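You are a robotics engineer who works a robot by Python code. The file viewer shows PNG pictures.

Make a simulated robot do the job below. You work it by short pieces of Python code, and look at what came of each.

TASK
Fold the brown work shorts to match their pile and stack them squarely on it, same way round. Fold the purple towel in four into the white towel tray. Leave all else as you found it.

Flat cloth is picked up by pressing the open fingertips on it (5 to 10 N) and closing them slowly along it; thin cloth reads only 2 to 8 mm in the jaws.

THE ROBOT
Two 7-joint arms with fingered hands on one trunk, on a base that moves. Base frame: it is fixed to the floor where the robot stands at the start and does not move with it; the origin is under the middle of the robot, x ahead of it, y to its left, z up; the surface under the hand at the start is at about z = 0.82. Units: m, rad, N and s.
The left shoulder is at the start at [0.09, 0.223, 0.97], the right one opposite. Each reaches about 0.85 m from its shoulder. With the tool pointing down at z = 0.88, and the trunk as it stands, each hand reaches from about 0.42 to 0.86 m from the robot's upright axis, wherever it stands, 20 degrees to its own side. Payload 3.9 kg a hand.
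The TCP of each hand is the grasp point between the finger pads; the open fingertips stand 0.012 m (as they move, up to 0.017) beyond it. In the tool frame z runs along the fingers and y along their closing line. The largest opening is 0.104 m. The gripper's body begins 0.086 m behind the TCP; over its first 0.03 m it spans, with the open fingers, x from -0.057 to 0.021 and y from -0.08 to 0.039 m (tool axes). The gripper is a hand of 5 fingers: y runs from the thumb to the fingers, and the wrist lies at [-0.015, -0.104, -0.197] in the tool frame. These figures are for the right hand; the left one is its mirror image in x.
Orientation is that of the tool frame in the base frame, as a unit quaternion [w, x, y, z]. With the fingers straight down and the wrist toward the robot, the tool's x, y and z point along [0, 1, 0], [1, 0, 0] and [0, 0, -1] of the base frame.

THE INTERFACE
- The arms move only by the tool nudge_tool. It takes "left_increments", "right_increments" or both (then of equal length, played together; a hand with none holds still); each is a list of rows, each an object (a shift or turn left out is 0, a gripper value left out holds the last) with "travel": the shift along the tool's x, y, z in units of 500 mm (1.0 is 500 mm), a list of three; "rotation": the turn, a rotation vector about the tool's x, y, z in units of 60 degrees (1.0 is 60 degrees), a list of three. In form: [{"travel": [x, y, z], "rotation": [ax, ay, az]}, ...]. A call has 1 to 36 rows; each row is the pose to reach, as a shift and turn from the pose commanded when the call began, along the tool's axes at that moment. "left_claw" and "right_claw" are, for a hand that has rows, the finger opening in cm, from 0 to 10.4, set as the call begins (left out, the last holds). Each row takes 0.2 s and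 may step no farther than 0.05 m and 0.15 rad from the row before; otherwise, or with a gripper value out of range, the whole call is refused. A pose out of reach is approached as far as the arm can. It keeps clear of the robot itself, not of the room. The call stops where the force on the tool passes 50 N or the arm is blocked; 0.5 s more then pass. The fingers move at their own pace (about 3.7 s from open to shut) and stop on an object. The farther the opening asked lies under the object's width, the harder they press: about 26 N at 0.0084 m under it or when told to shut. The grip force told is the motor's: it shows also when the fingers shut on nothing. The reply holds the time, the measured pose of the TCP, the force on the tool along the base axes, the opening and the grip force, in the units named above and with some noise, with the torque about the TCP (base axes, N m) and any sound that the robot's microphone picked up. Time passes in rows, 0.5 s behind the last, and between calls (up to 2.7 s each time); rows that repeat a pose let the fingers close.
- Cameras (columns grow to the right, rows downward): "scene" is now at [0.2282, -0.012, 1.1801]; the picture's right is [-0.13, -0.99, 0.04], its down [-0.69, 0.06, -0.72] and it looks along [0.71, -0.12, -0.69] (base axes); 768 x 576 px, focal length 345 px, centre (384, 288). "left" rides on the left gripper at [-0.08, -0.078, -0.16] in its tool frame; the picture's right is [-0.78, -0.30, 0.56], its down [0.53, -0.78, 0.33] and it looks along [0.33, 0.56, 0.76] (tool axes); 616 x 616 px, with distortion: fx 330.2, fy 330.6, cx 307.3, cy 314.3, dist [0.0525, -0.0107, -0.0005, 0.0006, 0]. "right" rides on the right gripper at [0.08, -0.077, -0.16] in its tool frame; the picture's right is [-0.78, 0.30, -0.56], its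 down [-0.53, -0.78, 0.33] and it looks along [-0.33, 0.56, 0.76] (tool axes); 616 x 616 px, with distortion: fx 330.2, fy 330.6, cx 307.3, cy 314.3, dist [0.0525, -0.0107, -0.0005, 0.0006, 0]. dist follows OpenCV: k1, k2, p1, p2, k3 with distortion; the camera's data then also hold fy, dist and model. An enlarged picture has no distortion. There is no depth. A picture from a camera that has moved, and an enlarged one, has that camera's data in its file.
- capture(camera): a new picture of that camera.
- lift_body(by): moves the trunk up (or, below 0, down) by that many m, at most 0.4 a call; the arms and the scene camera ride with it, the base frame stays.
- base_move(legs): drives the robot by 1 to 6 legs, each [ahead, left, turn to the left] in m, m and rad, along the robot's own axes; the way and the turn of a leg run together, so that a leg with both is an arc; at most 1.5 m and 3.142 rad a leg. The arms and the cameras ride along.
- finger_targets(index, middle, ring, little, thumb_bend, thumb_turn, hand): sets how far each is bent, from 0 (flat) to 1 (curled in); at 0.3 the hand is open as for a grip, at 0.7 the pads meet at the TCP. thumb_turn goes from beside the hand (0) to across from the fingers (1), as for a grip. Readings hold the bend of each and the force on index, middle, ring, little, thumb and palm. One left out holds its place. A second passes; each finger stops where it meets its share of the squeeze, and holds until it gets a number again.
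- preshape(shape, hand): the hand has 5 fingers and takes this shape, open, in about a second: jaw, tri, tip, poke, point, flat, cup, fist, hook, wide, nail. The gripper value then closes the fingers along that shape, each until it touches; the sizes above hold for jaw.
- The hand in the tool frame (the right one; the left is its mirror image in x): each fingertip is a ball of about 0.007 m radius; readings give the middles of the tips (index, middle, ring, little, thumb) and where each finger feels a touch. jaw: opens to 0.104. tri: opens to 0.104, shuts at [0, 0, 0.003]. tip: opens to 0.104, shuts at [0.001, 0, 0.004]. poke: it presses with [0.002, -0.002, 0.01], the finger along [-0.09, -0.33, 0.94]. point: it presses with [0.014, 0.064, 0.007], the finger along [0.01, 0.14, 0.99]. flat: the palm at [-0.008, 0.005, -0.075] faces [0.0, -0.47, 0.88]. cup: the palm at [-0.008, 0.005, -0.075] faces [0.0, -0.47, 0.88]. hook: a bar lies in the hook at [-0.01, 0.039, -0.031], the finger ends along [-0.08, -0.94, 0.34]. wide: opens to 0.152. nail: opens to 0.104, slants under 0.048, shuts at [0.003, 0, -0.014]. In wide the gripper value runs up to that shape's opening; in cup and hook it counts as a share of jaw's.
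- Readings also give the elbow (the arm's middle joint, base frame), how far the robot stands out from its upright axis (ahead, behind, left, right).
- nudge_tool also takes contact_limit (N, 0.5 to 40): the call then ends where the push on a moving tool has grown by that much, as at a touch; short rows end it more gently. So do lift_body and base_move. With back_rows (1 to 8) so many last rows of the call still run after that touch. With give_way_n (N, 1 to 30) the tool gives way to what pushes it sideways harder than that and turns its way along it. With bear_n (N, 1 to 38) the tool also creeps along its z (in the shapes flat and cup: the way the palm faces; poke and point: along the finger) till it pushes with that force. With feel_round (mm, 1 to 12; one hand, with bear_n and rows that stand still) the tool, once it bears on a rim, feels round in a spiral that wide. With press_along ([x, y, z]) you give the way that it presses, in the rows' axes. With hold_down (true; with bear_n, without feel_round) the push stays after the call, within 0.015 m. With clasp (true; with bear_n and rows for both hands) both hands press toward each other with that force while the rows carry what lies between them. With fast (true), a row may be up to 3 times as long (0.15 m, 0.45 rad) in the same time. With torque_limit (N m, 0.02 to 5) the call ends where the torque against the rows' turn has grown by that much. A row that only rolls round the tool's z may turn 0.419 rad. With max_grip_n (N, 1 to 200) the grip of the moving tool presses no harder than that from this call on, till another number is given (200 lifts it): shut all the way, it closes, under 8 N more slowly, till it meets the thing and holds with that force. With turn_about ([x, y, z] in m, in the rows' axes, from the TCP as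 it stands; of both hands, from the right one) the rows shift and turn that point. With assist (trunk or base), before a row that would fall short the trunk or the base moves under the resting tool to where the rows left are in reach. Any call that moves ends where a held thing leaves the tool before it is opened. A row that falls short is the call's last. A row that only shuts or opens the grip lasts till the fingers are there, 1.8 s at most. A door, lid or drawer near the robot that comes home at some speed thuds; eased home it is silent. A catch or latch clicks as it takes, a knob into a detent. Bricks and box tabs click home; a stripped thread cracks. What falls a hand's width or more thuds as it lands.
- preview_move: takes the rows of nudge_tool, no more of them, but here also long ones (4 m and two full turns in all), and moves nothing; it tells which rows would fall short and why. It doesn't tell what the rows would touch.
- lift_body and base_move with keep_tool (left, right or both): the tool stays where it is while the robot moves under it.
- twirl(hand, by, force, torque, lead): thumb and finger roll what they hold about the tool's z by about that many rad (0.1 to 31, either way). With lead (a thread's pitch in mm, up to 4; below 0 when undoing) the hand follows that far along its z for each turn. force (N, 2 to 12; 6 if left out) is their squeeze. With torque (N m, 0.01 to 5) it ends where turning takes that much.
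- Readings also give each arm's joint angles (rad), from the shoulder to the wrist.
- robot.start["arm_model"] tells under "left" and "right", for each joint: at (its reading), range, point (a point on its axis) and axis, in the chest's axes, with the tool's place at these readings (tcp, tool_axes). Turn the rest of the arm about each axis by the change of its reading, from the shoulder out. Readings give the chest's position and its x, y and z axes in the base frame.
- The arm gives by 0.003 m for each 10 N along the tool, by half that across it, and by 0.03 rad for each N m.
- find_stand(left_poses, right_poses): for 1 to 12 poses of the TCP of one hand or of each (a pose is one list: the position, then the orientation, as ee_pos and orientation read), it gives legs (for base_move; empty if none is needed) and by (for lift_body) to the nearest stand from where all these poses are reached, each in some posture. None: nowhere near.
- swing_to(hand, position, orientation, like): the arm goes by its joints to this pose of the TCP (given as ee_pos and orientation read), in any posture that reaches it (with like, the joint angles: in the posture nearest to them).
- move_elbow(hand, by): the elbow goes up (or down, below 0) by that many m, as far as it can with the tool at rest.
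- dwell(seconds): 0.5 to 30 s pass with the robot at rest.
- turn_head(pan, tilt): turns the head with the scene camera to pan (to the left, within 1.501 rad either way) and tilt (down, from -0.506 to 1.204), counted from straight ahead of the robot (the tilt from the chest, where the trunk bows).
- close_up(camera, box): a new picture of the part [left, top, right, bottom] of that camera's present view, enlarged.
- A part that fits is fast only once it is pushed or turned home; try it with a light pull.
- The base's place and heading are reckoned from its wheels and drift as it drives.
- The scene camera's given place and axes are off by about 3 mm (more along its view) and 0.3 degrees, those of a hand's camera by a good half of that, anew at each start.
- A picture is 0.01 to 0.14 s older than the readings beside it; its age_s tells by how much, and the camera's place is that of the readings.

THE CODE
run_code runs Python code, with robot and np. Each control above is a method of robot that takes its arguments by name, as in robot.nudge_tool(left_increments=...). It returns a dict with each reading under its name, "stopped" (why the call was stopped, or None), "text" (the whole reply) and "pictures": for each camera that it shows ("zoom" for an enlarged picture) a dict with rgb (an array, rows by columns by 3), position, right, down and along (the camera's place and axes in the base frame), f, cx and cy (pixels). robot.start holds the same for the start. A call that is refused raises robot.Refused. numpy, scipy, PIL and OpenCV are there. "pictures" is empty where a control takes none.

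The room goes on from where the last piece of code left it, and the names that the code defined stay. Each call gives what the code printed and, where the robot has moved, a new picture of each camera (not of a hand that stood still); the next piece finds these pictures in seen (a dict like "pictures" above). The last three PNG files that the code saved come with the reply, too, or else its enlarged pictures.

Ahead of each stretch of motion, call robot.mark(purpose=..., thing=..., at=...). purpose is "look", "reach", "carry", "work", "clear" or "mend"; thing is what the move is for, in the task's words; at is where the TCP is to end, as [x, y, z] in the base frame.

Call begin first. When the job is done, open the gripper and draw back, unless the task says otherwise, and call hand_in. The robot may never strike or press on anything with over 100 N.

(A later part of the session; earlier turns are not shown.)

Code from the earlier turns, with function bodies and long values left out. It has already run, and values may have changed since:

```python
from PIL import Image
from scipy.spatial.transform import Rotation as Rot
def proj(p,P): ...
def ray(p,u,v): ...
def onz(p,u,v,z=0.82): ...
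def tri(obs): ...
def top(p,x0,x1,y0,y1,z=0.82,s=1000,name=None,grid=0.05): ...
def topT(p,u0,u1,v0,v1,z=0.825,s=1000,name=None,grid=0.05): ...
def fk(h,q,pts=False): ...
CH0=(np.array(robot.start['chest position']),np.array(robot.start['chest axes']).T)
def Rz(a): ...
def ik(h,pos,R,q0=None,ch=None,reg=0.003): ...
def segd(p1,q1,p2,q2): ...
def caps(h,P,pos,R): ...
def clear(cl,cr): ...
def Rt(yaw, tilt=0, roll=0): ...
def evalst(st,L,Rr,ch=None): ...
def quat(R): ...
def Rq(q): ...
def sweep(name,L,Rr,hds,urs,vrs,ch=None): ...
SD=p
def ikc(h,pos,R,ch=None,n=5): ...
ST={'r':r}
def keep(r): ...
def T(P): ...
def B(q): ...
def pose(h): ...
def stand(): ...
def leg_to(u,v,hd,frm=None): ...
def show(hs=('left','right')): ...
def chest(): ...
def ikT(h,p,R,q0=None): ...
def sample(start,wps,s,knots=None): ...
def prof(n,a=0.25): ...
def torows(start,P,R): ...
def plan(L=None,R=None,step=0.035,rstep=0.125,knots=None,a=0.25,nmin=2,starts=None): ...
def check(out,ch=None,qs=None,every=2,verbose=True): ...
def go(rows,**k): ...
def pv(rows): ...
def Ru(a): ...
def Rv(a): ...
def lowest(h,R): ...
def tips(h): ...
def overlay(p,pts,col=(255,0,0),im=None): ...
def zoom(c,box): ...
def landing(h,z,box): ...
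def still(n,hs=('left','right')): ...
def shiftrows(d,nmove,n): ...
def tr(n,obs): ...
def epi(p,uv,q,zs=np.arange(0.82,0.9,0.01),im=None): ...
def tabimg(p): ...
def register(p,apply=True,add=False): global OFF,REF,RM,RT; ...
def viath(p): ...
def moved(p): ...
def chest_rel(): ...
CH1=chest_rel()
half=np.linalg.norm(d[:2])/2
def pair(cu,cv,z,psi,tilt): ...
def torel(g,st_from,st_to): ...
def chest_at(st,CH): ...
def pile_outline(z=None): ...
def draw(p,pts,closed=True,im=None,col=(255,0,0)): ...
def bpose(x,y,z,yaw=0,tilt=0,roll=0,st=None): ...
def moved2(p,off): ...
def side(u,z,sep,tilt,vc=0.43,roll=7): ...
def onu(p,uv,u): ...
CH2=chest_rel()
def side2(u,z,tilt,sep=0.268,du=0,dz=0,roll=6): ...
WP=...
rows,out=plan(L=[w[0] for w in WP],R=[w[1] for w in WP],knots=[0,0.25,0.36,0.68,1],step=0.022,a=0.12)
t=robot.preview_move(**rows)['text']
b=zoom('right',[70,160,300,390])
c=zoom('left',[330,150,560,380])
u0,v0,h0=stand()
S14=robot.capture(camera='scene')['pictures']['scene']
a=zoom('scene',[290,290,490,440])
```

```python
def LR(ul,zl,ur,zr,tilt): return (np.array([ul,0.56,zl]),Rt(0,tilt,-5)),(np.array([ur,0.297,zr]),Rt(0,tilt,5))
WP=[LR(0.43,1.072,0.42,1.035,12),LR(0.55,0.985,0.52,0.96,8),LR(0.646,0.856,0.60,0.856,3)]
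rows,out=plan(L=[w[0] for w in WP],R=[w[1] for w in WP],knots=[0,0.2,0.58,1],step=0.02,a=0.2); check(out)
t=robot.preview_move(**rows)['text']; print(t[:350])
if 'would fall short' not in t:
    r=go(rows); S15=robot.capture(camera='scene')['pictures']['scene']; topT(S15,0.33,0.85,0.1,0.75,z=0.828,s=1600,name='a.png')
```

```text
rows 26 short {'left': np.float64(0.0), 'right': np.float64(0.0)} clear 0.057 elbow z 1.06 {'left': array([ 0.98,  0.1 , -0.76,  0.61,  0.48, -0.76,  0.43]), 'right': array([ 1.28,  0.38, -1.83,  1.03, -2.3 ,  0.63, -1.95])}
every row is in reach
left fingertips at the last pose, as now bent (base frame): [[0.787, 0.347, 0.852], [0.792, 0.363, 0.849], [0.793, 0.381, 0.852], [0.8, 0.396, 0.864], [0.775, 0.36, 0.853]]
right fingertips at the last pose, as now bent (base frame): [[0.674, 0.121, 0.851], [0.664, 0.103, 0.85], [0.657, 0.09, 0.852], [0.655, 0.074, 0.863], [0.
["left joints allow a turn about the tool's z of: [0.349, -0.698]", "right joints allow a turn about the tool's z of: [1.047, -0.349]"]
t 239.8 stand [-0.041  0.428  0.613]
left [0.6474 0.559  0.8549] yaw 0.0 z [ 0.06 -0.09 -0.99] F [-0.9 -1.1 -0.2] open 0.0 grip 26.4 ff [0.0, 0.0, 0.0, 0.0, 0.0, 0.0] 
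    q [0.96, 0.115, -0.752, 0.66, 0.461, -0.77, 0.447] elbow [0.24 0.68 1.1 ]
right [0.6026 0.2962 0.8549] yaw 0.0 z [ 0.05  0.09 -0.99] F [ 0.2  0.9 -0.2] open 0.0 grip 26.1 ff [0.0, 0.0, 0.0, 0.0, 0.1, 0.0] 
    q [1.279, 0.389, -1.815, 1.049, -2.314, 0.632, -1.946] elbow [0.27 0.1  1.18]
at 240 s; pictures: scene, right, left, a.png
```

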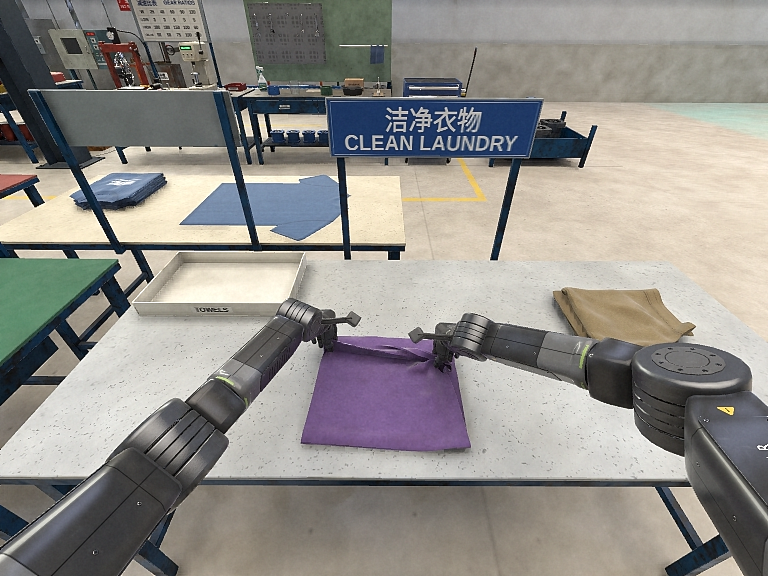

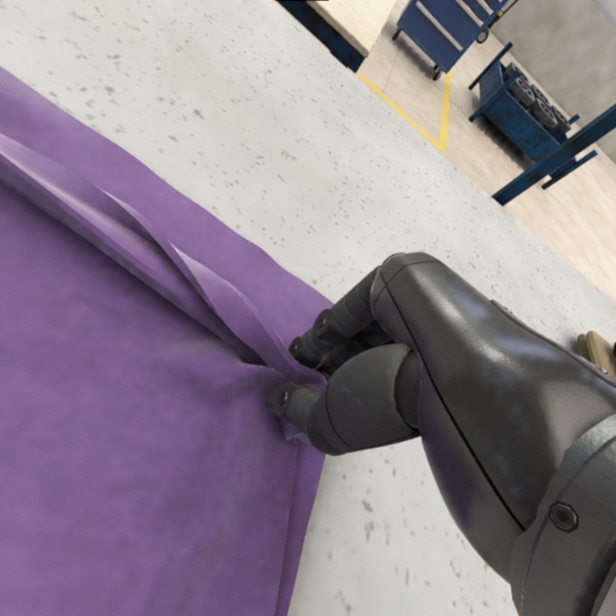

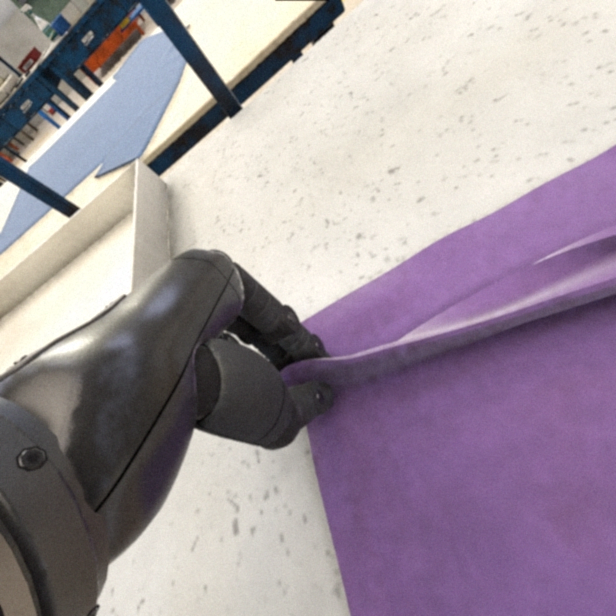

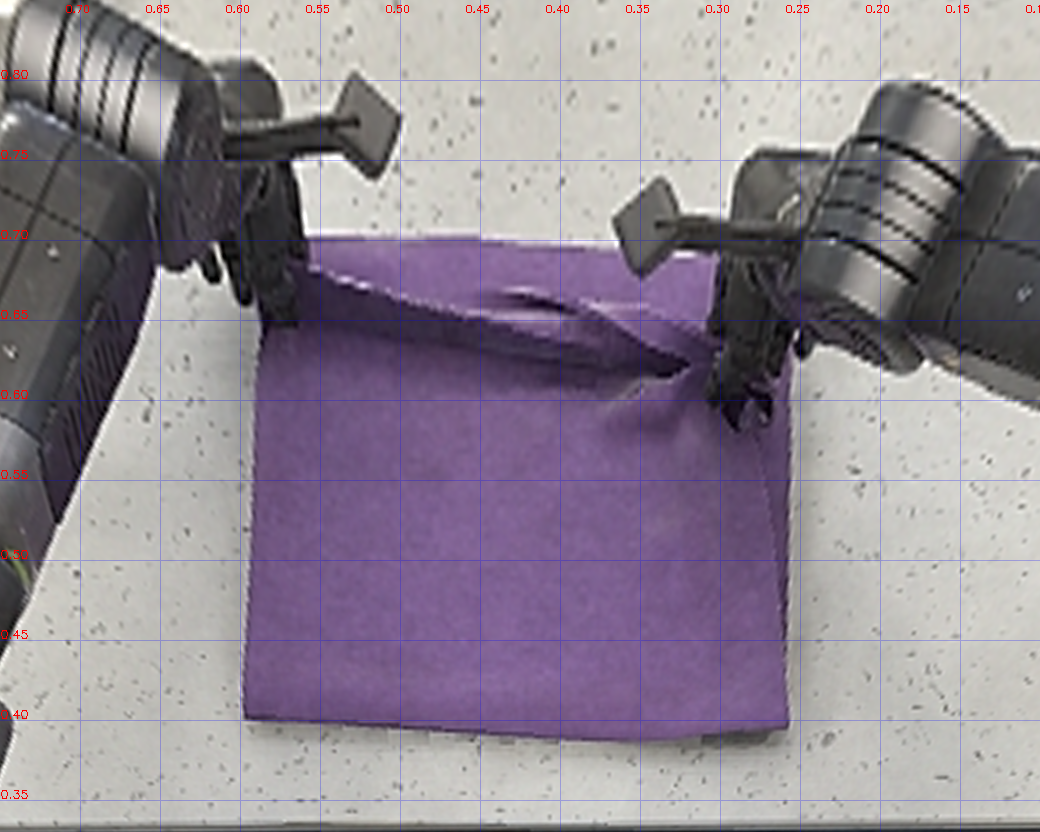

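```python
pl,Rl=pose('left'); pr,Rr=pose('right')
robot.mark(purpose='clear',thing='purple towel',at=B(pl+[0,0.03,0.1]).tolist())
rows,out=plan(L=[(pl+[0.012,0,0.004],Rl),(pl+[0.016,0.002,0.03],Rl),(pl+[0.0,0.04,0.11],Rt(-5,5))],R=[(pr+[0.016,-0.006,0.004],Rr),(pr+[0.03,-0.012,0.03],Rr),(pr+[0.02,-0.06,0.11],Rt(0,5))],knots=[0,0.45,0.68,1],nmin=14,a=0.1); check(out)
t=robot.preview_move(**rows)['text']; print(t[:150])
if 'would fall short' not in t:
    r=go(rows,left_claw=5.5,right_claw=5.5); a=zoom('scene',[285,310,485,460]); topT(a,0.33,0.8,0.15,0.7,z=0.828,s=1800,name='a.png'); Image.fromarray(a['rgb']).save('b.png')
```

```text
rows 14 short {'left': np.float64(0.0), 'right': np.float64(0.0)} clear 0.060 elbow z 1.10 {'left': array([ 1.02,  0.28, -0.74,  0.99,  0.52, -1.04,  0.36]), 'right': array([ 1.48,  0.53, -1.81,  1.2 , -2.18,  0.77, -2.11])}
every row is in reach
left fingertips at the last pose, as now bent (base frame): [[0.799, 0.385, 0.962], [0.805, 0.401, 0.96], [0.807, 0.419, 0.964],
["left joints allow a turn about the tool's z of: [0.873, -1.047]", "right joints allow a turn about the tool's z of: [1.396, -0.349]"]
t 244.0 stand [-0.041  0.428  0.613]
left [0.6478 0.5993 0.9653] yaw -5.1 z [ 0.08 -0.   -1.  ] F [-0.4  0.2  0.2] open 0.0554 grip 0.0 ff [0.1, 0.0, 0.0, 0.0, 0.0, 0.0] 
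    q [1.026, 0.29, -0.759, 1.005, 0.532, -1.052, 0.37] elbow [0.24 0.73 1.12]
right [0.6215 0.2365 0.9647] yaw 0.1 z [ 0.09 -0.   -1.  ] F [ 0.1  0.3 -0.3] open 0.0549 grip 0.1 ff [0.0, 0.1, 0.0, 0.0, 0.0, 0.0] 
    q [1.506, 0.539, -1.848, 1.22, -2.178, 0.766, -2.082] elbow [0.26 0.05 1.25]
at 244 s; pictures: scene, right, left, a.png, b.png
```

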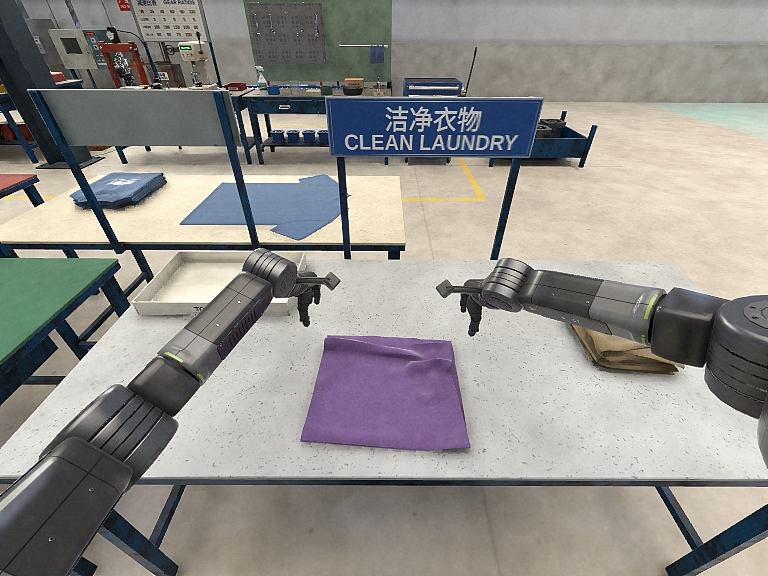

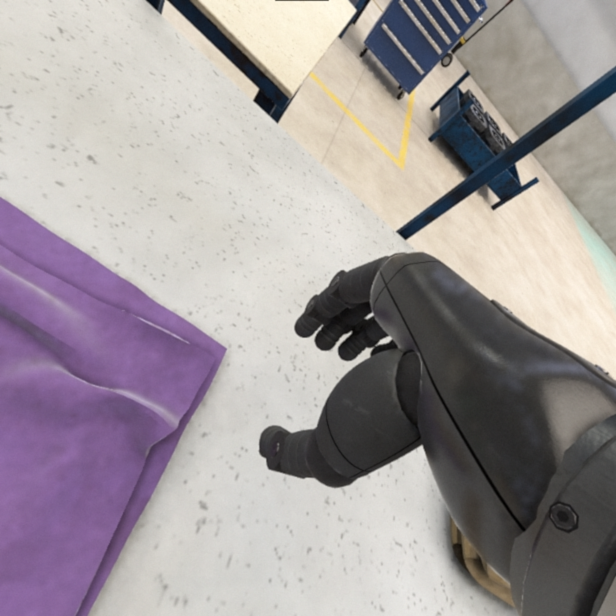

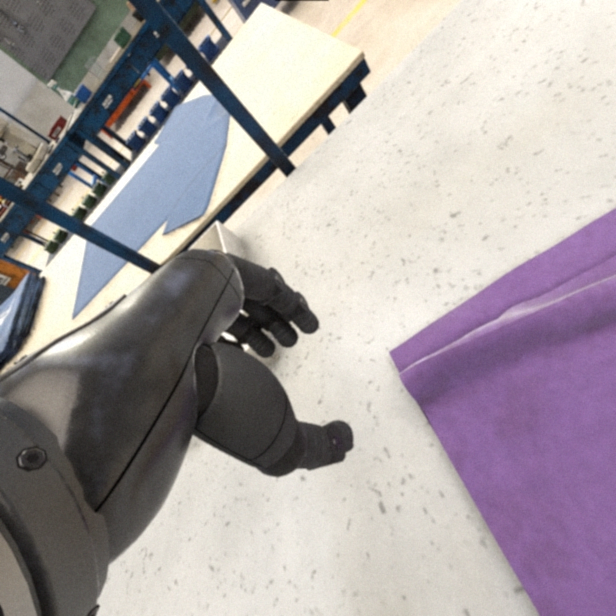

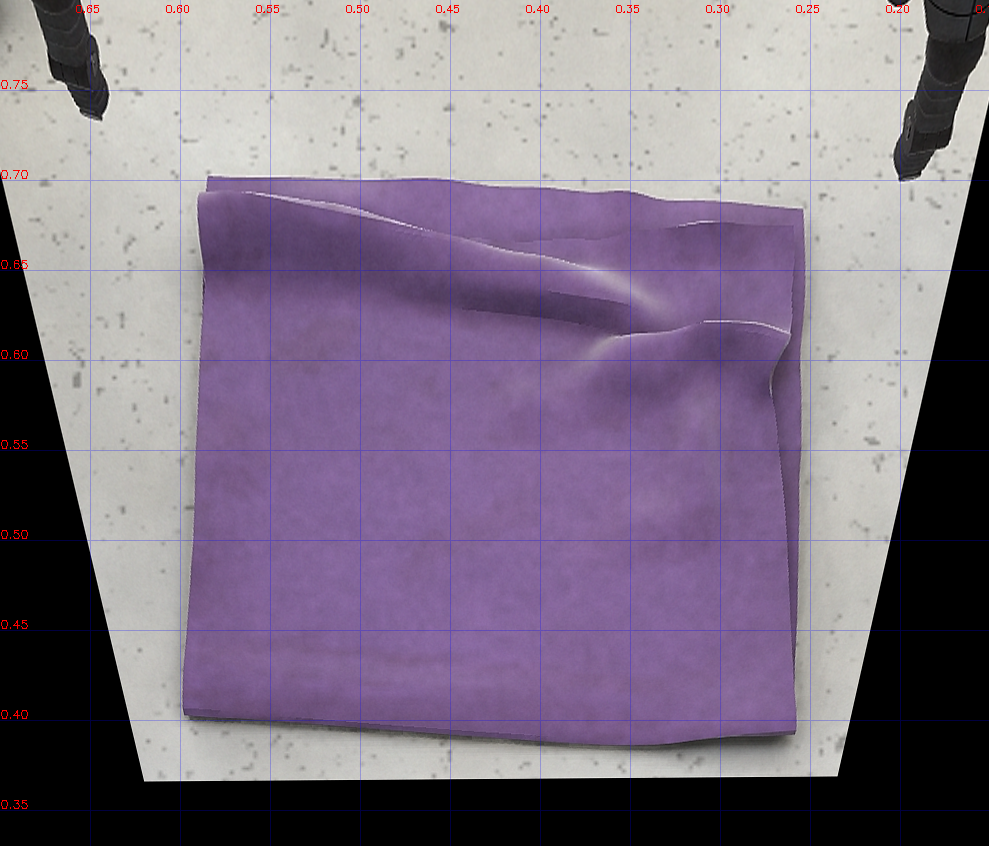

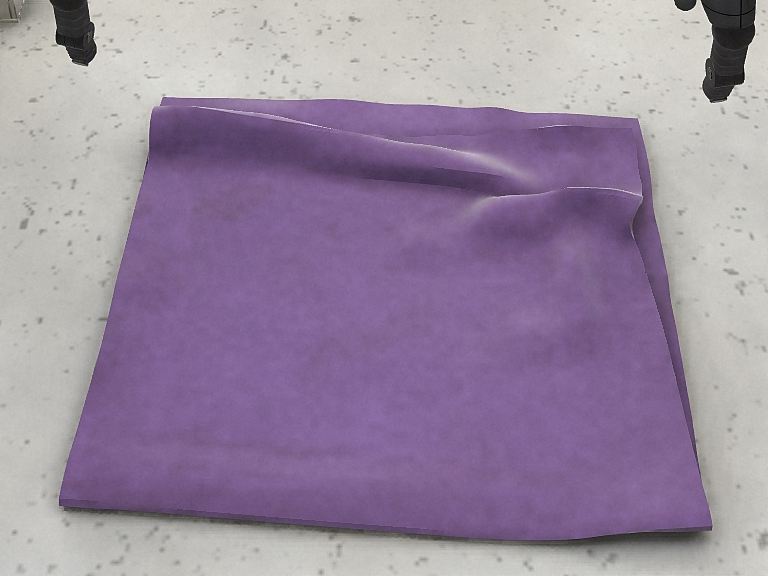

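```python
tr('ridge L',[(a,153,108),(seen['left'],399,371)]); tr('ridge R',[(a,642,194),(seen['right'],180,423)]); tr('corner R',[(a,632,127),(seen['right'],216,356)])
gl=([0.652,0.421,0.835],Rt(-92,0,-4)); gr=([0.44,0.428,0.835],Rt(-88,0,7))
for nm,CH in(('1.12',CH1),('1.27',CH2)):
    sweep(nm,gl,gr,(-20,-30),(0.05,0.1),(0.5,0.56,0.62,0.68,0.74),CH)
```

```text
ridge L [0.681  0.5836 0.8384] [array([5.5, 0.1]), array([-3.3,  2.4])]
ridge R [0.6039 0.2629 0.8423] [array([ 2.5, -0.2]), array([-1.9, -1. ])]
corner R [0.6732 0.2586 0.8305] [array([ 1.3, -0.1]), array([-0.8, -0.5])]
1.12 -20 0.05  | 0.50:   0   0    9 | 0.56:   0   0    9 | 0.62:   0   0    9 | 0.68:   6   0    9 | 0.74:  45   0    9
1.12 -20 0.1  | 0.50:   0   0    9 | 0.56:   0   0    9 | 0.62:   0   0    9 | 0.68:   0   0    9 | 0.74:   3   0    9
1.12 -30 0.05  | 0.50:   0   0    9 | 0.56:   0   0    9 | 0.62:   0   0    9 | 0.68:   0   0    9 | 0.74:   2   0    9
1.12 -30 0.1  | 0.50:   0   0    9 | 0.56:   0   0    9 | 0.62:   0   0    9 | 0.68:   0   0    9 | 0.74:   0   0    9
1.27 -20 0.05  | 0.50:   0   0    9 | 0.56:  11   0    9 | 0.62:  39   0    9 | 0.68:  73   0    9 | 0.74: 112   0    9
1.27 -20 0.1  | 0.50:   0   0    9 | 0.56:   0   0    9 | 0.62:   1   0    9 | 0.68:  29   0    9 | 0.74:  70   0    9
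1.27 -30 0.05  | 0.50:   0   0    9 | 0.56:   0   0    9 | 0.62:   1   0    9 | 0.68:  31   0    9 | 0.74:  70   0    9
1.27 -30 0.1  | 0.50:   0   0    9 | 0.56:   0   0    9 | 0.62:   0   0    9 | 0.68:   0   0    9 | 0.74:  28   0    9
at 244 s; pictures: none, as the robot has not moved
```

```python
CHm=((CH0[0]+CH1[0])/2,Rot.from_euler('y',np.radians(10.8)).as_matrix())
for nm,CH in(('0.98',CH0),('1.05',CHm),('1.12',CH1)):
    sweep(nm+' pick',gl,gr,(-20,),(0.07,),(0.5,0.56,0.62),CH)
    sweep(nm+' tray A',*side(1.01,1.0,0.21,40,vc=0.925,roll=5.5),(0,6),(0.17,),(0.8,0.84),CH)
    sweep(nm+' tray B',*side(0.87,0.865,0.21,20,vc=0.925,roll=5.5),(0,6),(0.17,),(0.8,0.84),CH)
SDm=moved(SD)
for q in [(384,306),(324,321),(285,380),(443,319),(481,380)]: print([np.round(onz(SD,*q,z)[:2],3) for z in (0.15,0.3)])
```

```text
0.98 pick -20 0.07  | 0.50:   0   0    9 | 0.56:   0   0    9 | 0.62:   0   0    9
0.98 tray A 0 0.17  | 0.80:   0   0    1 | 0.84:   0   0    1
0.98 tray A 6 0.17  | 0.80:   0   0    1 | 0.84:   0   0    1
0.98 tray B 0 0.17  | 0.80:   0   0    1 | 0.84:   0   0    1
0.98 tray B 6 0.17  | 0.80:   0   0    1 | 0.84:   0   0    1
1.05 pick -20 0.07  | 0.50:   0   0    9 | 0.56:   0   0    9 | 0.62:   0   0    9
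1.05 tray A 0 0.17  | 0.80:   0   0    1 | 0.84:   0   0    1
1.05 tray A 6 0.17  | 0.80:   0   0    1 | 0.84:   0   0    1
1.05 tray B 0 0.17  | 0.80:   0   0    1 | 0.84:   0   0    1
1.05 tray B 6 0.17  | 0.80:   0   0    1 | 0.84:   0   0    1
1.12 pick -20 0.07  | 0.50:   0   0    9 | 0.56:   0   0    9 | 0.62:   0   0    9
1.12 tray A 0 0.17  | 0.80:   0   3    1 | 0.84:   0   0    1
1.12 tray A 6 0.17  | 0.80:   0   0    1 | 0.84:   0   0    1
1.12 tray B 0 0.17  | 0.80:   0   0    1 | 0.84:   0   0    1
1.12 tray B 6 0.17  | 0.80:   0   0    1 | 0.84:   0   0    1
[array([ 0.262, -0.   ]), array([ 0.25, -0.  ])]
[array([0.219, 0.171]), array([0.214, 0.145])]
[array([0.055, 0.276]), array([0.075, 0.234])]
[array([ 0.224, -0.169]), array([ 0.218, -0.143])]
[array([ 0.055, -0.271]), array([ 0.074, -0.23 ])]
at 244 s; pictures: none, as the robot has not moved
```

```python
import inspect
ps=robot.capture(camera='scene')['pictures']['scene']
Image.fromarray(ps['rgb']).save('s.png')
pz=zoom('scene',[200,130,560,400]); Image.fromarray(pz['rgb']).save('z.png')
topT(ps,0.3,1.12,0.1,1.22,z=0.83,s=900,name='t.png')
print(gl,gr,half)
```

```text
([0.652, 0.421, 0.835], array([[ 0.997 , -0.0349, -0.0697],
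       [-0.0348, -0.9994,  0.0024],
       [-0.0698,  0.    , -0.9976]])) ([0.44, 0.428, 0.835], array([[ 0.9919,  0.0349,  0.1218],
       [ 0.0346, -0.9994,  0.0043],
       [ 0.1219,  0.    , -0.9925]])) 0.0960271836512974
at 244 s; pictures: s.png, z.png, t.png
```

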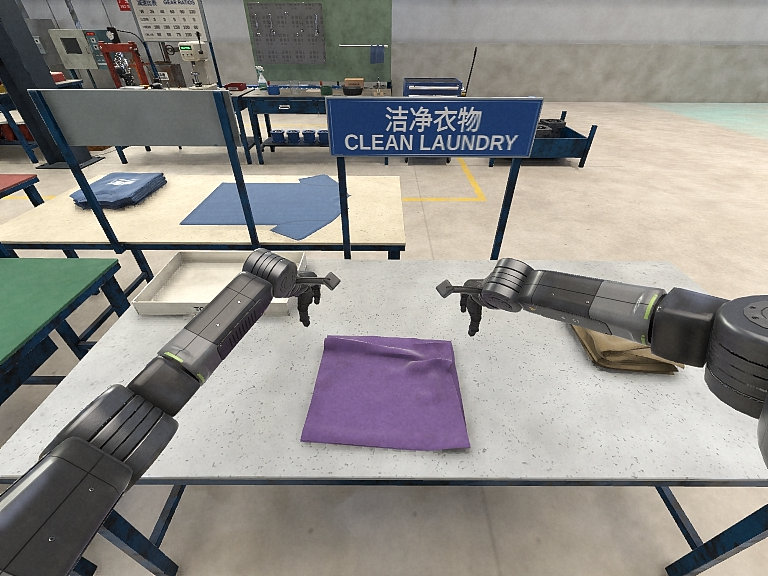

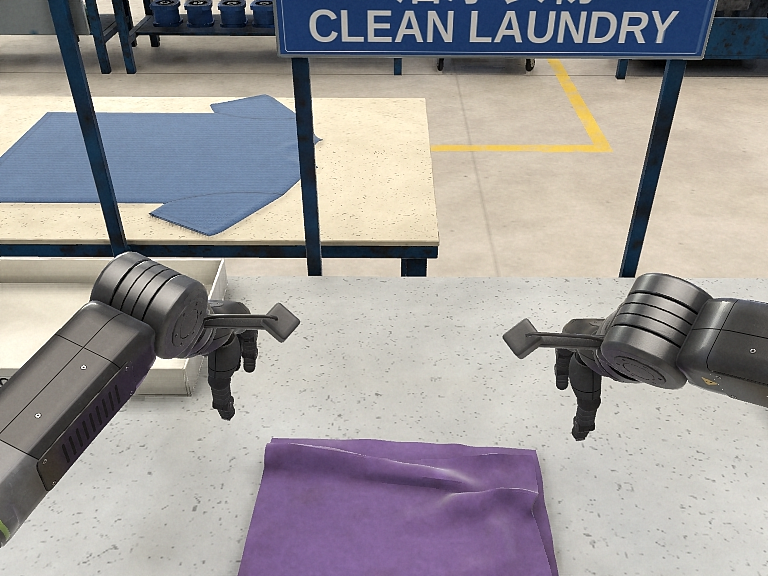

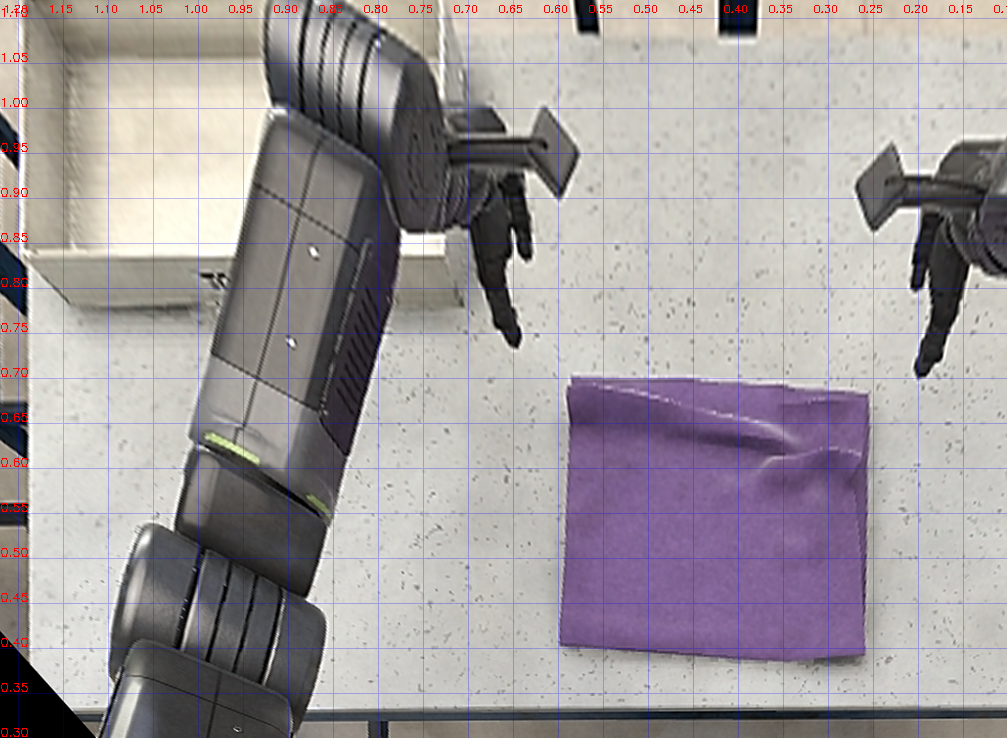

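```python
pl=robot.capture(camera='left')['pictures']['left']; pr=robot.capture(camera='right')['pictures']['right']
def boxof(p,pts,m=25):
    uv=proj(p,B(np.array(pts))); x0,y0=uv.min(0)-m; x1,y1=uv.max(0)+m
    H,W=p['rgb'].shape[:2]
    return [max(0,x0),max(0,y0),min(W,x1),min(H,y1)]
pts=[[0.56,0.24,0.83],[0.72,0.24,0.83],[0.72,0.6,0.83],[0.56,0.6,0.83]]
for n,p in(('left',pl),('right',pr),('scene',ps)):
    b=boxof(p,pts,10); print(n,b)
    z=zoom(n,b); globals()['z'+n]=z; Image.fromarray(z['rgb']).save(n+'.png')
```

```text
left [0, np.float64(36.5481231126181), 616, np.float64(545.5818664372578)]
right [0, np.float64(26.792219499806663), np.float64(259.22946875455534), np.float64(505.68741752160867)]
scene [np.float64(302.53342161706485), np.float64(320.01561093212854), np.float64(474.6930577587948), np.float64(388.3787483784436)]
at 244 s; pictures: left.png, right.png, scene.png
```

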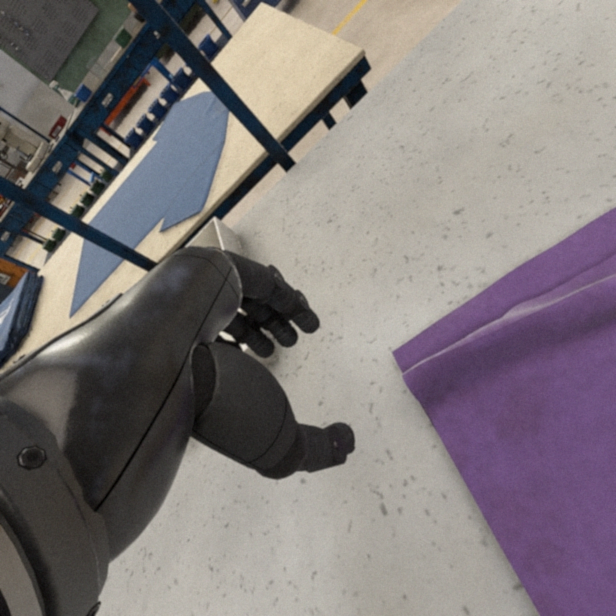

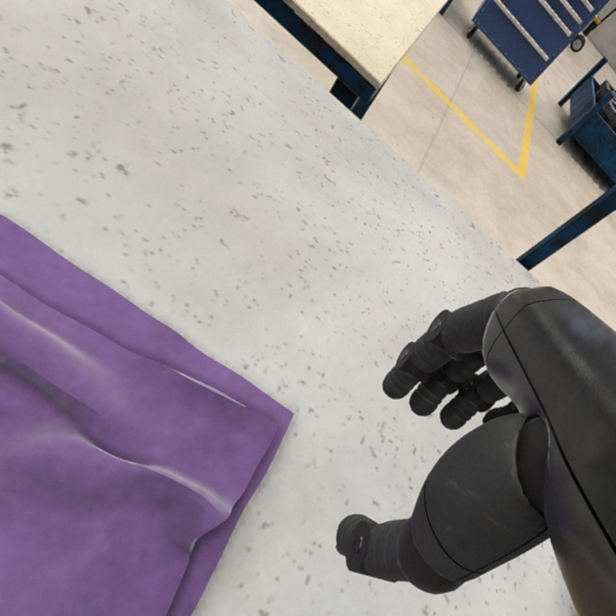

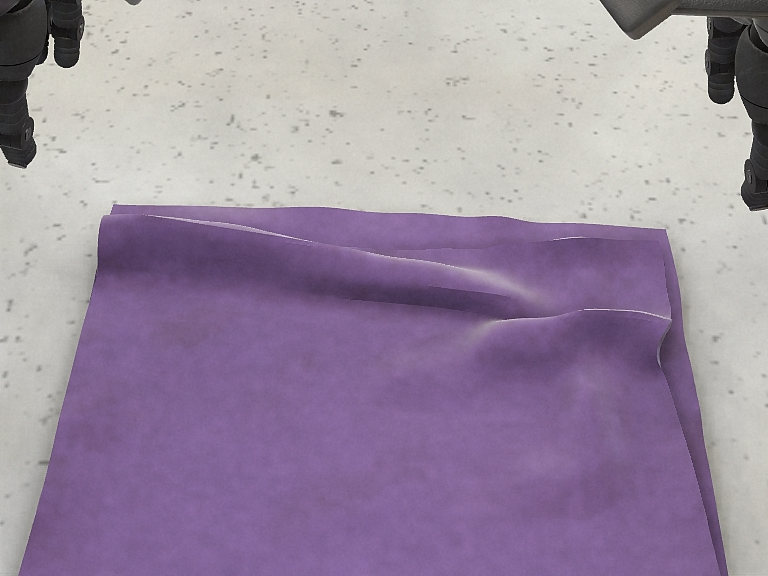

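```python
zl=zoom('left',[380,130,616,430]); zr=zoom('right',[0,190,300,560])
Image.fromarray(zl['rgb']).save('left.png')
a=topT(zl,0.58,0.74,0.22,0.62,z=0.829,s=2500,grid=0.02)
b=topT(zr,0.58,0.74,0.22,0.62,z=0.829,s=2500,grid=0.02)
c=topT(zscene,0.58,0.74,0.22,0.62,z=0.829,s=2500,grid=0.02)
Image.fromarray(np.vstack([a,b,c])).save('t.png')
for n,p in(('l',zl),('r',zr),('s',zscene)): print(n,T(p['position']))
```

```text
l [0.5501 0.5273 1.1181]
r [0.5299 0.3165 1.1167]
s [0.0394 0.4265 1.4943]
at 244 s; pictures: left.png, t.png
```

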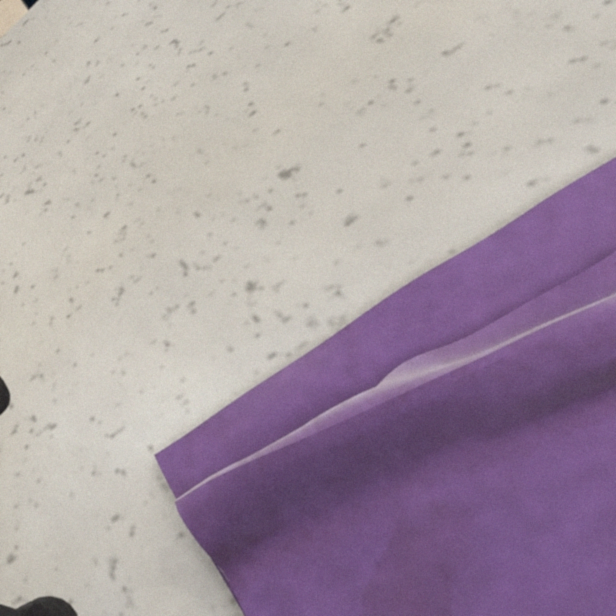

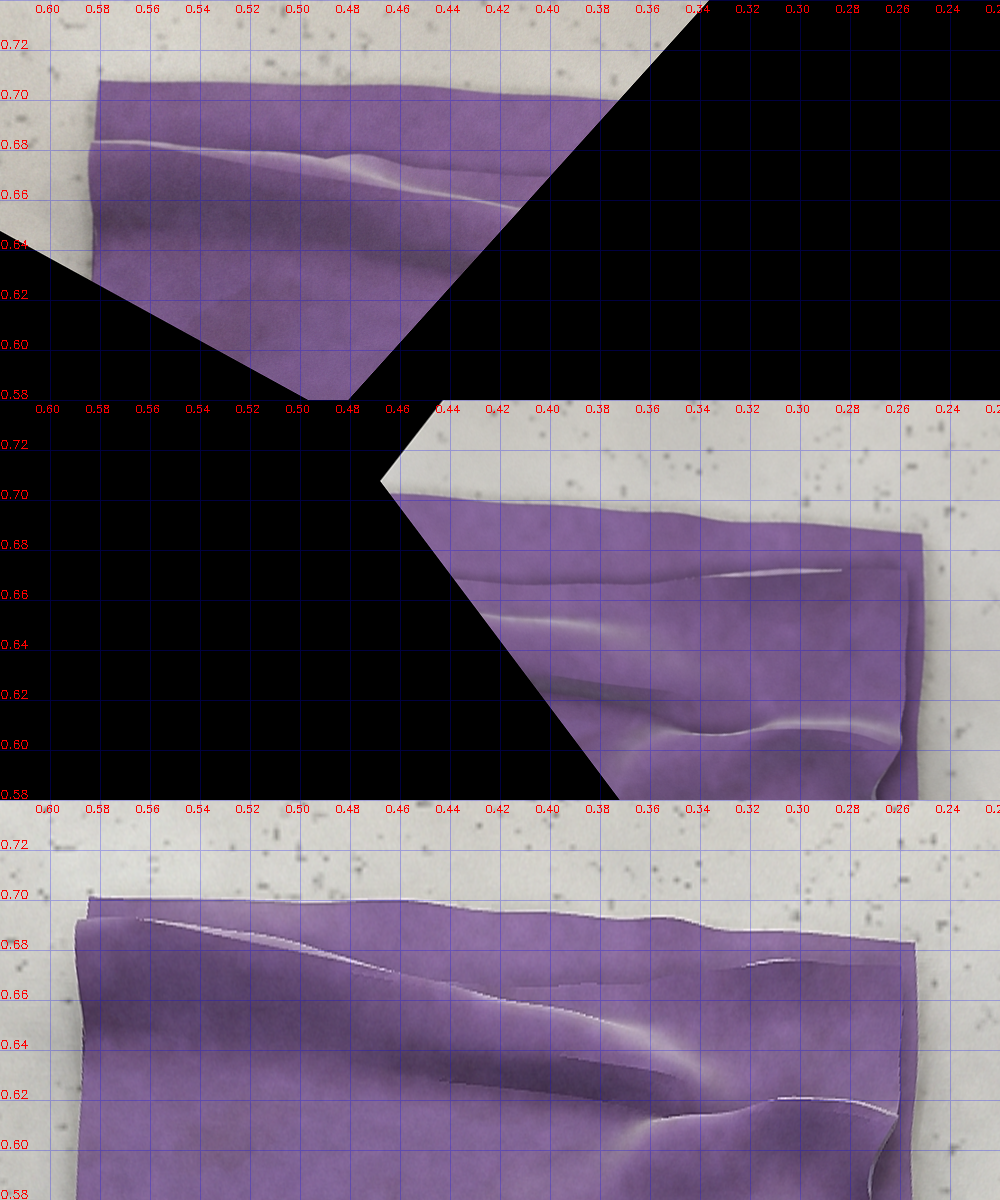

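```python
print(CH0,CHm,CH1,CH2,chest_rel())
```

```text
(array([0.0539, 0.0002, 0.9809]), array([[ 0.9588,  0.    ,  0.284 ],
       [-0.0001,  1.    ,  0.0002],
       [-0.284 , -0.0002,  0.9588]])) (array([ 0.0267, -0.0003,  1.051 ]), array([[ 0.9823,  0.    ,  0.1874],
       [ 0.    ,  1.    ,  0.    ],
       [-0.1874,  0.    ,  0.9823]])) (array([-0.0005, -0.0007,  1.1211]), array([[ 0.9959, -0.0005,  0.09  ],
       [ 0.0005,  1.    , -0.0001],
       [-0.09  ,  0.0002,  0.9959]])) (array([-0.0232,  0.0011,  1.2694]), array([[ 1.    ,  0.0002,  0.0031],
       [-0.0002,  1.    , -0.0002],
       [-0.0031,  0.0003,  1.    ]])) (array([-0.0268, -0.0021,  1.2691]), array([[ 1.    ,  0.0025,  0.0035],
       [-0.0025,  1.    , -0.0005],
       [-0.0035,  0.0004,  1.    ]]))
at 244 s; pictures: none, as the robot has not moved
```

```python
P=lambda u,v,z,*a:(np.array([u,v,z]),Rt(*a))
sL0=P(0.642,0.425,0.843,-90,0,-10); sL1=P(0.662,0.63,0.843,-90,0,-10)
for yr in(-10,-25):
    sR=P(0.615,0.31,0.842,yr,8,15)
    for CH,n in((CH1,'CH1'),(CHm,'CHm')):
        sweep('s0 %s %d'%(n,yr),sL0,sR,[-20],[0.07],[0.52,0.57],CH)
        sweep('s1 %s %d'%(n,yr),sL1,sR,[-20],[0.07],[0.52,0.57],CH)
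for CH,n in((CH2,'CH2'),(CH1,'CH1'),(CHm,'CHm')):
    sweep('g '+n,gl,gr,[-20,-10],[0.07],[0.52,0.57],CH)
sR=P(0.615,0.31,0.842,0,8,15)
sweep('here s0',sL0,sR,[0.6],[-0.041],[0.428],CH2); sweep('here s1',sL1,sR,[0.6],[-0.041],[0.428],CH2)
```

```text
s0 CH1 -10 -20 0.07  | 0.52:   0   0   28 | 0.57:   0   0   28
s1 CH1 -10 -20 0.07  | 0.52:   0   0  233 | 0.57:   0   0  233
s0 CHm -10 -20 0.07  | 0.52:   0   0   28 | 0.57:   0   0   28
s1 CHm -10 -20 0.07  | 0.52:   0   0  233 | 0.57:   0   0  233
s0 CH1 -25 -20 0.07  | 0.52:   0   0   28 | 0.57:   0   0   28
s1 CH1 -25 -20 0.07  | 0.52:   0   0  216 | 0.57:   0   0  216
s0 CHm -25 -20 0.07  | 0.52:   0   0   28 | 0.57:   0   0   28
s1 CHm -25 -20 0.07  | 0.52:   0   0  216 | 0.57:   0   0  216
g CH2 -20 0.07  | 0.52:   0   0    9 | 0.57:   1   0    9
g CH2 -10 0.07  | 0.52:  16   0    9 | 0.57:  37   0    9
g CH1 -20 0.07  | 0.52:   0   0    9 | 0.57:   0   0    9
g CH1 -10 0.07  | 0.52:   0   0    9 | 0.57:   0   0    9
g CHm -20 0.07  | 0.52:   0   0    9 | 0.57:   0   0    9
g CHm -10 0.07  | 0.52:   0   0    9 | 0.57:   0   0    9
here s0 0.6 -0.041  | 0.43: 153   0   28
here s1 0.6 -0.041  | 0.43: 167   0  233
at 244 s; pictures: none, as the robot has not moved
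```

```python
robot.mark(purpose='reach',thing='purple towel',at=B(np.array([0.64,0.42,0.86])).tolist())
r=keep(robot.lift_body(by=-0.17,keep_tool='both')); show(); print(chest_rel())
if not r['stopped']:
    r=keep(robot.base_move(legs=[leg_to(0.07,0.555,-20)])); show()
ps=robot.capture(camera='scene')['pictures']['scene']; register(ps); show()
topT(ps,0.3,0.8,0.15,0.7,z=0.829,s=1500,name='t.png')
```

```text
t 247.0 stand [-0.041  0.428  0.613]
left [0.6483 0.5991 0.9672] yaw -5.1 z [ 0.09 -0.   -1.  ] F [-0.5  0.2  0. ] open 0.0554 grip 0.0 ff [0.1, 0.0, 0.1, 0.0, 0.0, 0.0] 
    q [1.339, 0.346, -0.677, 1.265, 0.616, -1.468, 0.4] elbow [0.3  0.75 1.01]
right [0.6218 0.2363 0.9666] yaw -0.1 z [ 0.09  0.   -1.  ] F [ 0.2  0.4 -0.2] open 0.0549 grip 0.0 ff [0.0, 0.1, 0.0, 0.0, 0.0, 0.0] 
    q [1.902, 0.656, -1.728, 1.447, -1.967, 1.075, -2.208] elbow [0.27 0.02 1.15]
(array([ 0.0048, -0.0021,  1.0997]), array([[ 0.9935,  0.0025,  0.114 ],
       [-0.0024,  1.    , -0.0006],
       [-0.114 ,  0.0003,  0.9935]]))
t 249.2 stand [  0.067   0.552 -20.415]
left [0.7771 0.4675 0.9658] yaw -26.1 z [ 0.08 -0.03 -1.  ] F [-0.3  0.3  0.3] open 0.0554 grip 0.1 ff [0.0, 0.1, 0.1, 0.0, 0.0, 0.0] 
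    q [1.335, 0.347, -0.679, 1.269, 0.614, -1.468, 0.401] elbow [0.5  0.74 1.  ]
right [0.6227 0.1386 0.9652] yaw -21.1 z [ 0.08 -0.03 -1.  ] F [0.2 0.2 0.1] open 0.0549 grip 0.0 ff [0.0, 0.1, 0.1, 0.0, 0.0, 0.1] 
    q [1.901, 0.656, -1.73, 1.449, -1.969, 1.073, -2.206] elbow [0.22 0.06 1.15]
register: du,dv (mm) [-3.6  0.5] deg 0.32 score 0.53 n 40000
t 249.2 stand [  0.062   0.549 -20.091]
left [0.7727 0.4689 0.9658] yaw -25.8 z [ 0.08 -0.03 -1.  ] F [-0.3  0.3  0.3] open 0.0554 grip 0.1 ff [0.0, 0.1, 0.1, 0.0, 0.0, 0.0] 
    q [1.335, 0.347, -0.679, 1.269, 0.614, -1.468, 0.401] elbow [0.5  0.74 1.  ]
right [0.6202 0.1392 0.9652] yaw -20.7 z [ 0.08 -0.03 -1.  ] F [0.2 0.2 0.1] open 0.0549 grip 0.0 ff [0.0, 0.1, 0.1, 0.0, 0.0, 0.1] 
    q [1.901, 0.656, -1.73, 1.449, -1.969, 1.073, -2.206] elbow [0.21 0.06 1.15]
at 249 s; pictures: scene, right, left, t.png
```

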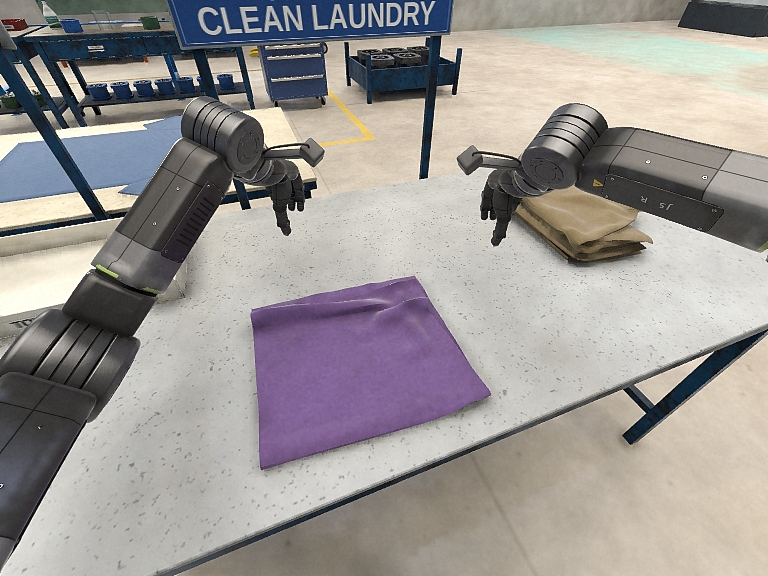

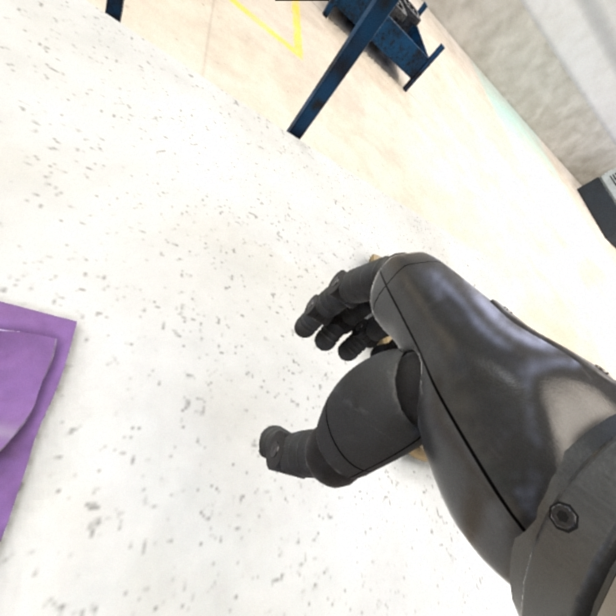

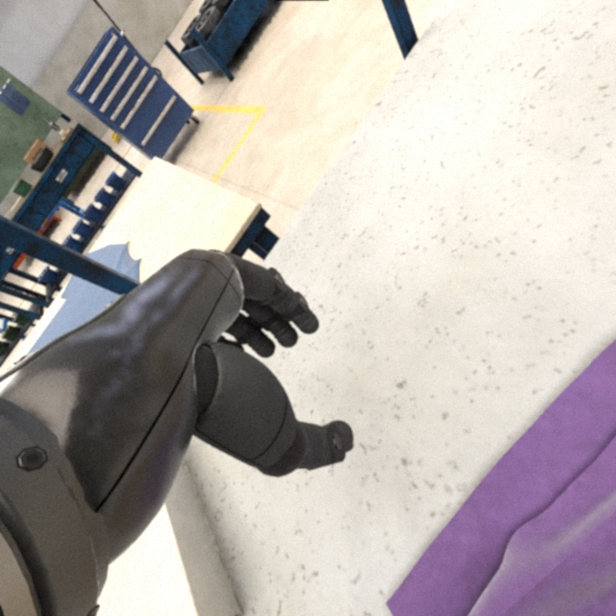

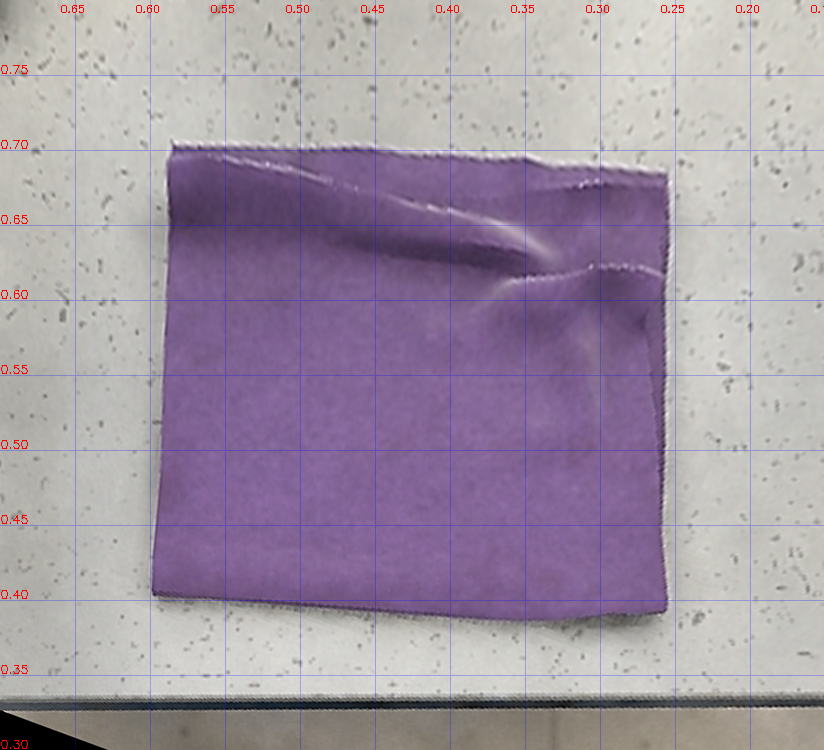

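```python
zl2=zoom('left',[330,330,616,616]); print(T(zl2['position']))
Image.fromarray(zl2['rgb']).save('left.png')
a=topT(zl2,0.58,0.74,0.30,0.62,z=0.829,s=3000,grid=0.02,name='t.png')
for h,R in(('left',Rt(-90,8,-10)),('left',Rt(-90,8,-5)),('right',Rt(-10,10,15)),('right',Rt(-10,10,10))):
    print(h,np.round(np.array(ST['r'][h+'_fingertips'])@R.T,4))
```

```text
[0.6557 0.4361 1.1186]
left [[-0.0066 -0.0347  0.0018]
 [ 0.0101 -0.036  -0.0009]
 [ 0.0262 -0.0359  0.0002]
 [ 0.045  -0.0362  0.0092]
 [-0.0001  0.0344 -0.0075]]
left [[-0.0063 -0.0348  0.0012]
 [ 0.0106 -0.0359 -0.0001]
 [ 0.0265 -0.0356  0.0025]
 [ 0.0445 -0.0356  0.013 ]
 [ 0.0002  0.0344 -0.0075]]
right [[ 0.0354  0.0006  0.0042]
 [ 0.0336 -0.0163 -0.0003]
 [ 0.0305 -0.0314 -0.0009]
 [ 0.0275 -0.0505  0.0078]
 [-0.0338  0.0068 -0.0085]]
right [[ 0.0355  0.0004  0.0036]
 [ 0.0333 -0.0168  0.0007]
 [ 0.03   -0.0319  0.0013]
 [ 0.0269 -0.0501  0.0116]
 [-0.0338  0.0066 -0.0085]]
at 249 s; pictures: left.png, t.png
```

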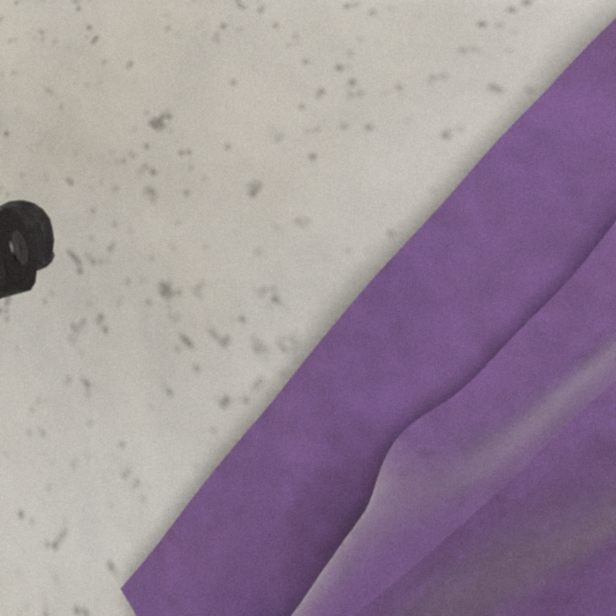

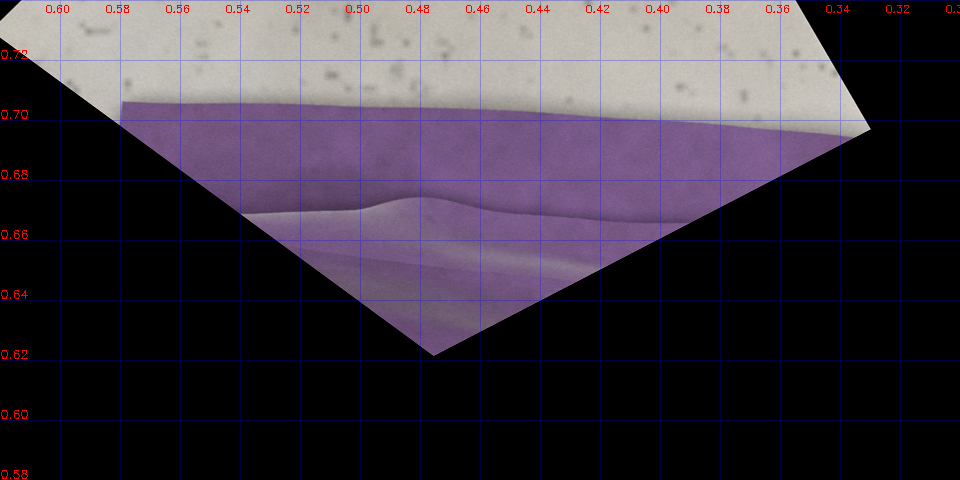

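```python
Rw=[P(0.575,0.27,0.905,-65,0,3),P(0.565,0.322,0.848,-88,0,2),P(0.59,0.322,0.843,-88,0,2),P(0.668,0.322,0.843,-88,0,2),P(0.68,0.322,0.872,-88,0,2)]
Lw=[P(0.72,0.56,0.95,-65,0,-2),P(0.69,0.59,0.935,-88,0,-2),P(0.685,0.59,0.93,-90,0,-2),P(0.68,0.58,0.92,-90,0,-2),P(0.68,0.575,0.915,-90,0,-2)]
rows,out=plan(L=Lw,R=Rw,knots=[0,0.27,0.46,0.55,0.9,1],nmin=26,a=0.12)
check(out); print(robot.preview_move(**rows)['text'][:600])
print(np.round(out['right'][0],3))
```

```text
rows 27 short {'left': np.float64(0.0), 'right': np.float64(0.005)} clear 0.068 elbow z 0.97 {'left': array([ 1.15,  0.59, -0.48,  1.32,  1.39, -1.69, -0.76]), 'right': array([ 1.64, -0.37, -1.64,  0.29, -2.16,  1.66, -1.3 ])}
every row is in reach
left fingertips at the last pose, as now bent (base frame): [[0.81, 0.326, 0.911], [0.827, 0.321, 0.91], [0.842, 0.316, 0.914], [0.857, 0.309, 0.925], [0.837, 0.392, 0.912]]
right fingertips at the last pose, as now bent (base frame): [[0.749, 0.081, 0.868], [0.732, 0.085, 0.867], [0.717, 0.089, 0.871], [0.7, 0.091, 0.883], [0.761, 0.151, 0.869]]
[[0.619 0.143 0.964]
 [0.614 0.155 0.96 ]
 [0.607 0.173 0.954]
 [0.599 0.196 0.945]
 [0.591 0.217 0.936]
 [0.584 0.236 0.926]
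 [0.579 0.254 0.916]
 [0.575 0.27  0.905]
 [0.572 0.285 0.892]
 [0.569 0.3   0.877]
 [0.567 0.313 0.862]
 [0.565 0.321 0.851]
 [0.567 0.322 0.846]
 [0.581 0.322 0.844]
 [0.593 0.322 0.843]
 [0.604 0.322 0.843]
 [0.615 0.322 0.843]
 [0.625 0.322 0.843]
 [0.635 0.322 0.843]
 [0.645 0.322 0.843]
 [0.653 0.322 0.843]
 [0.661 0.322 0.843]
 [0.668 0.322 0.843]
 [0.674 0.322 0.85 ]
 [0.677 0.322 0.862]
 [0.679 0.322 0.87 ]
 [0.68  0.322 0.872]]
at 249 s; pictures: scene
```

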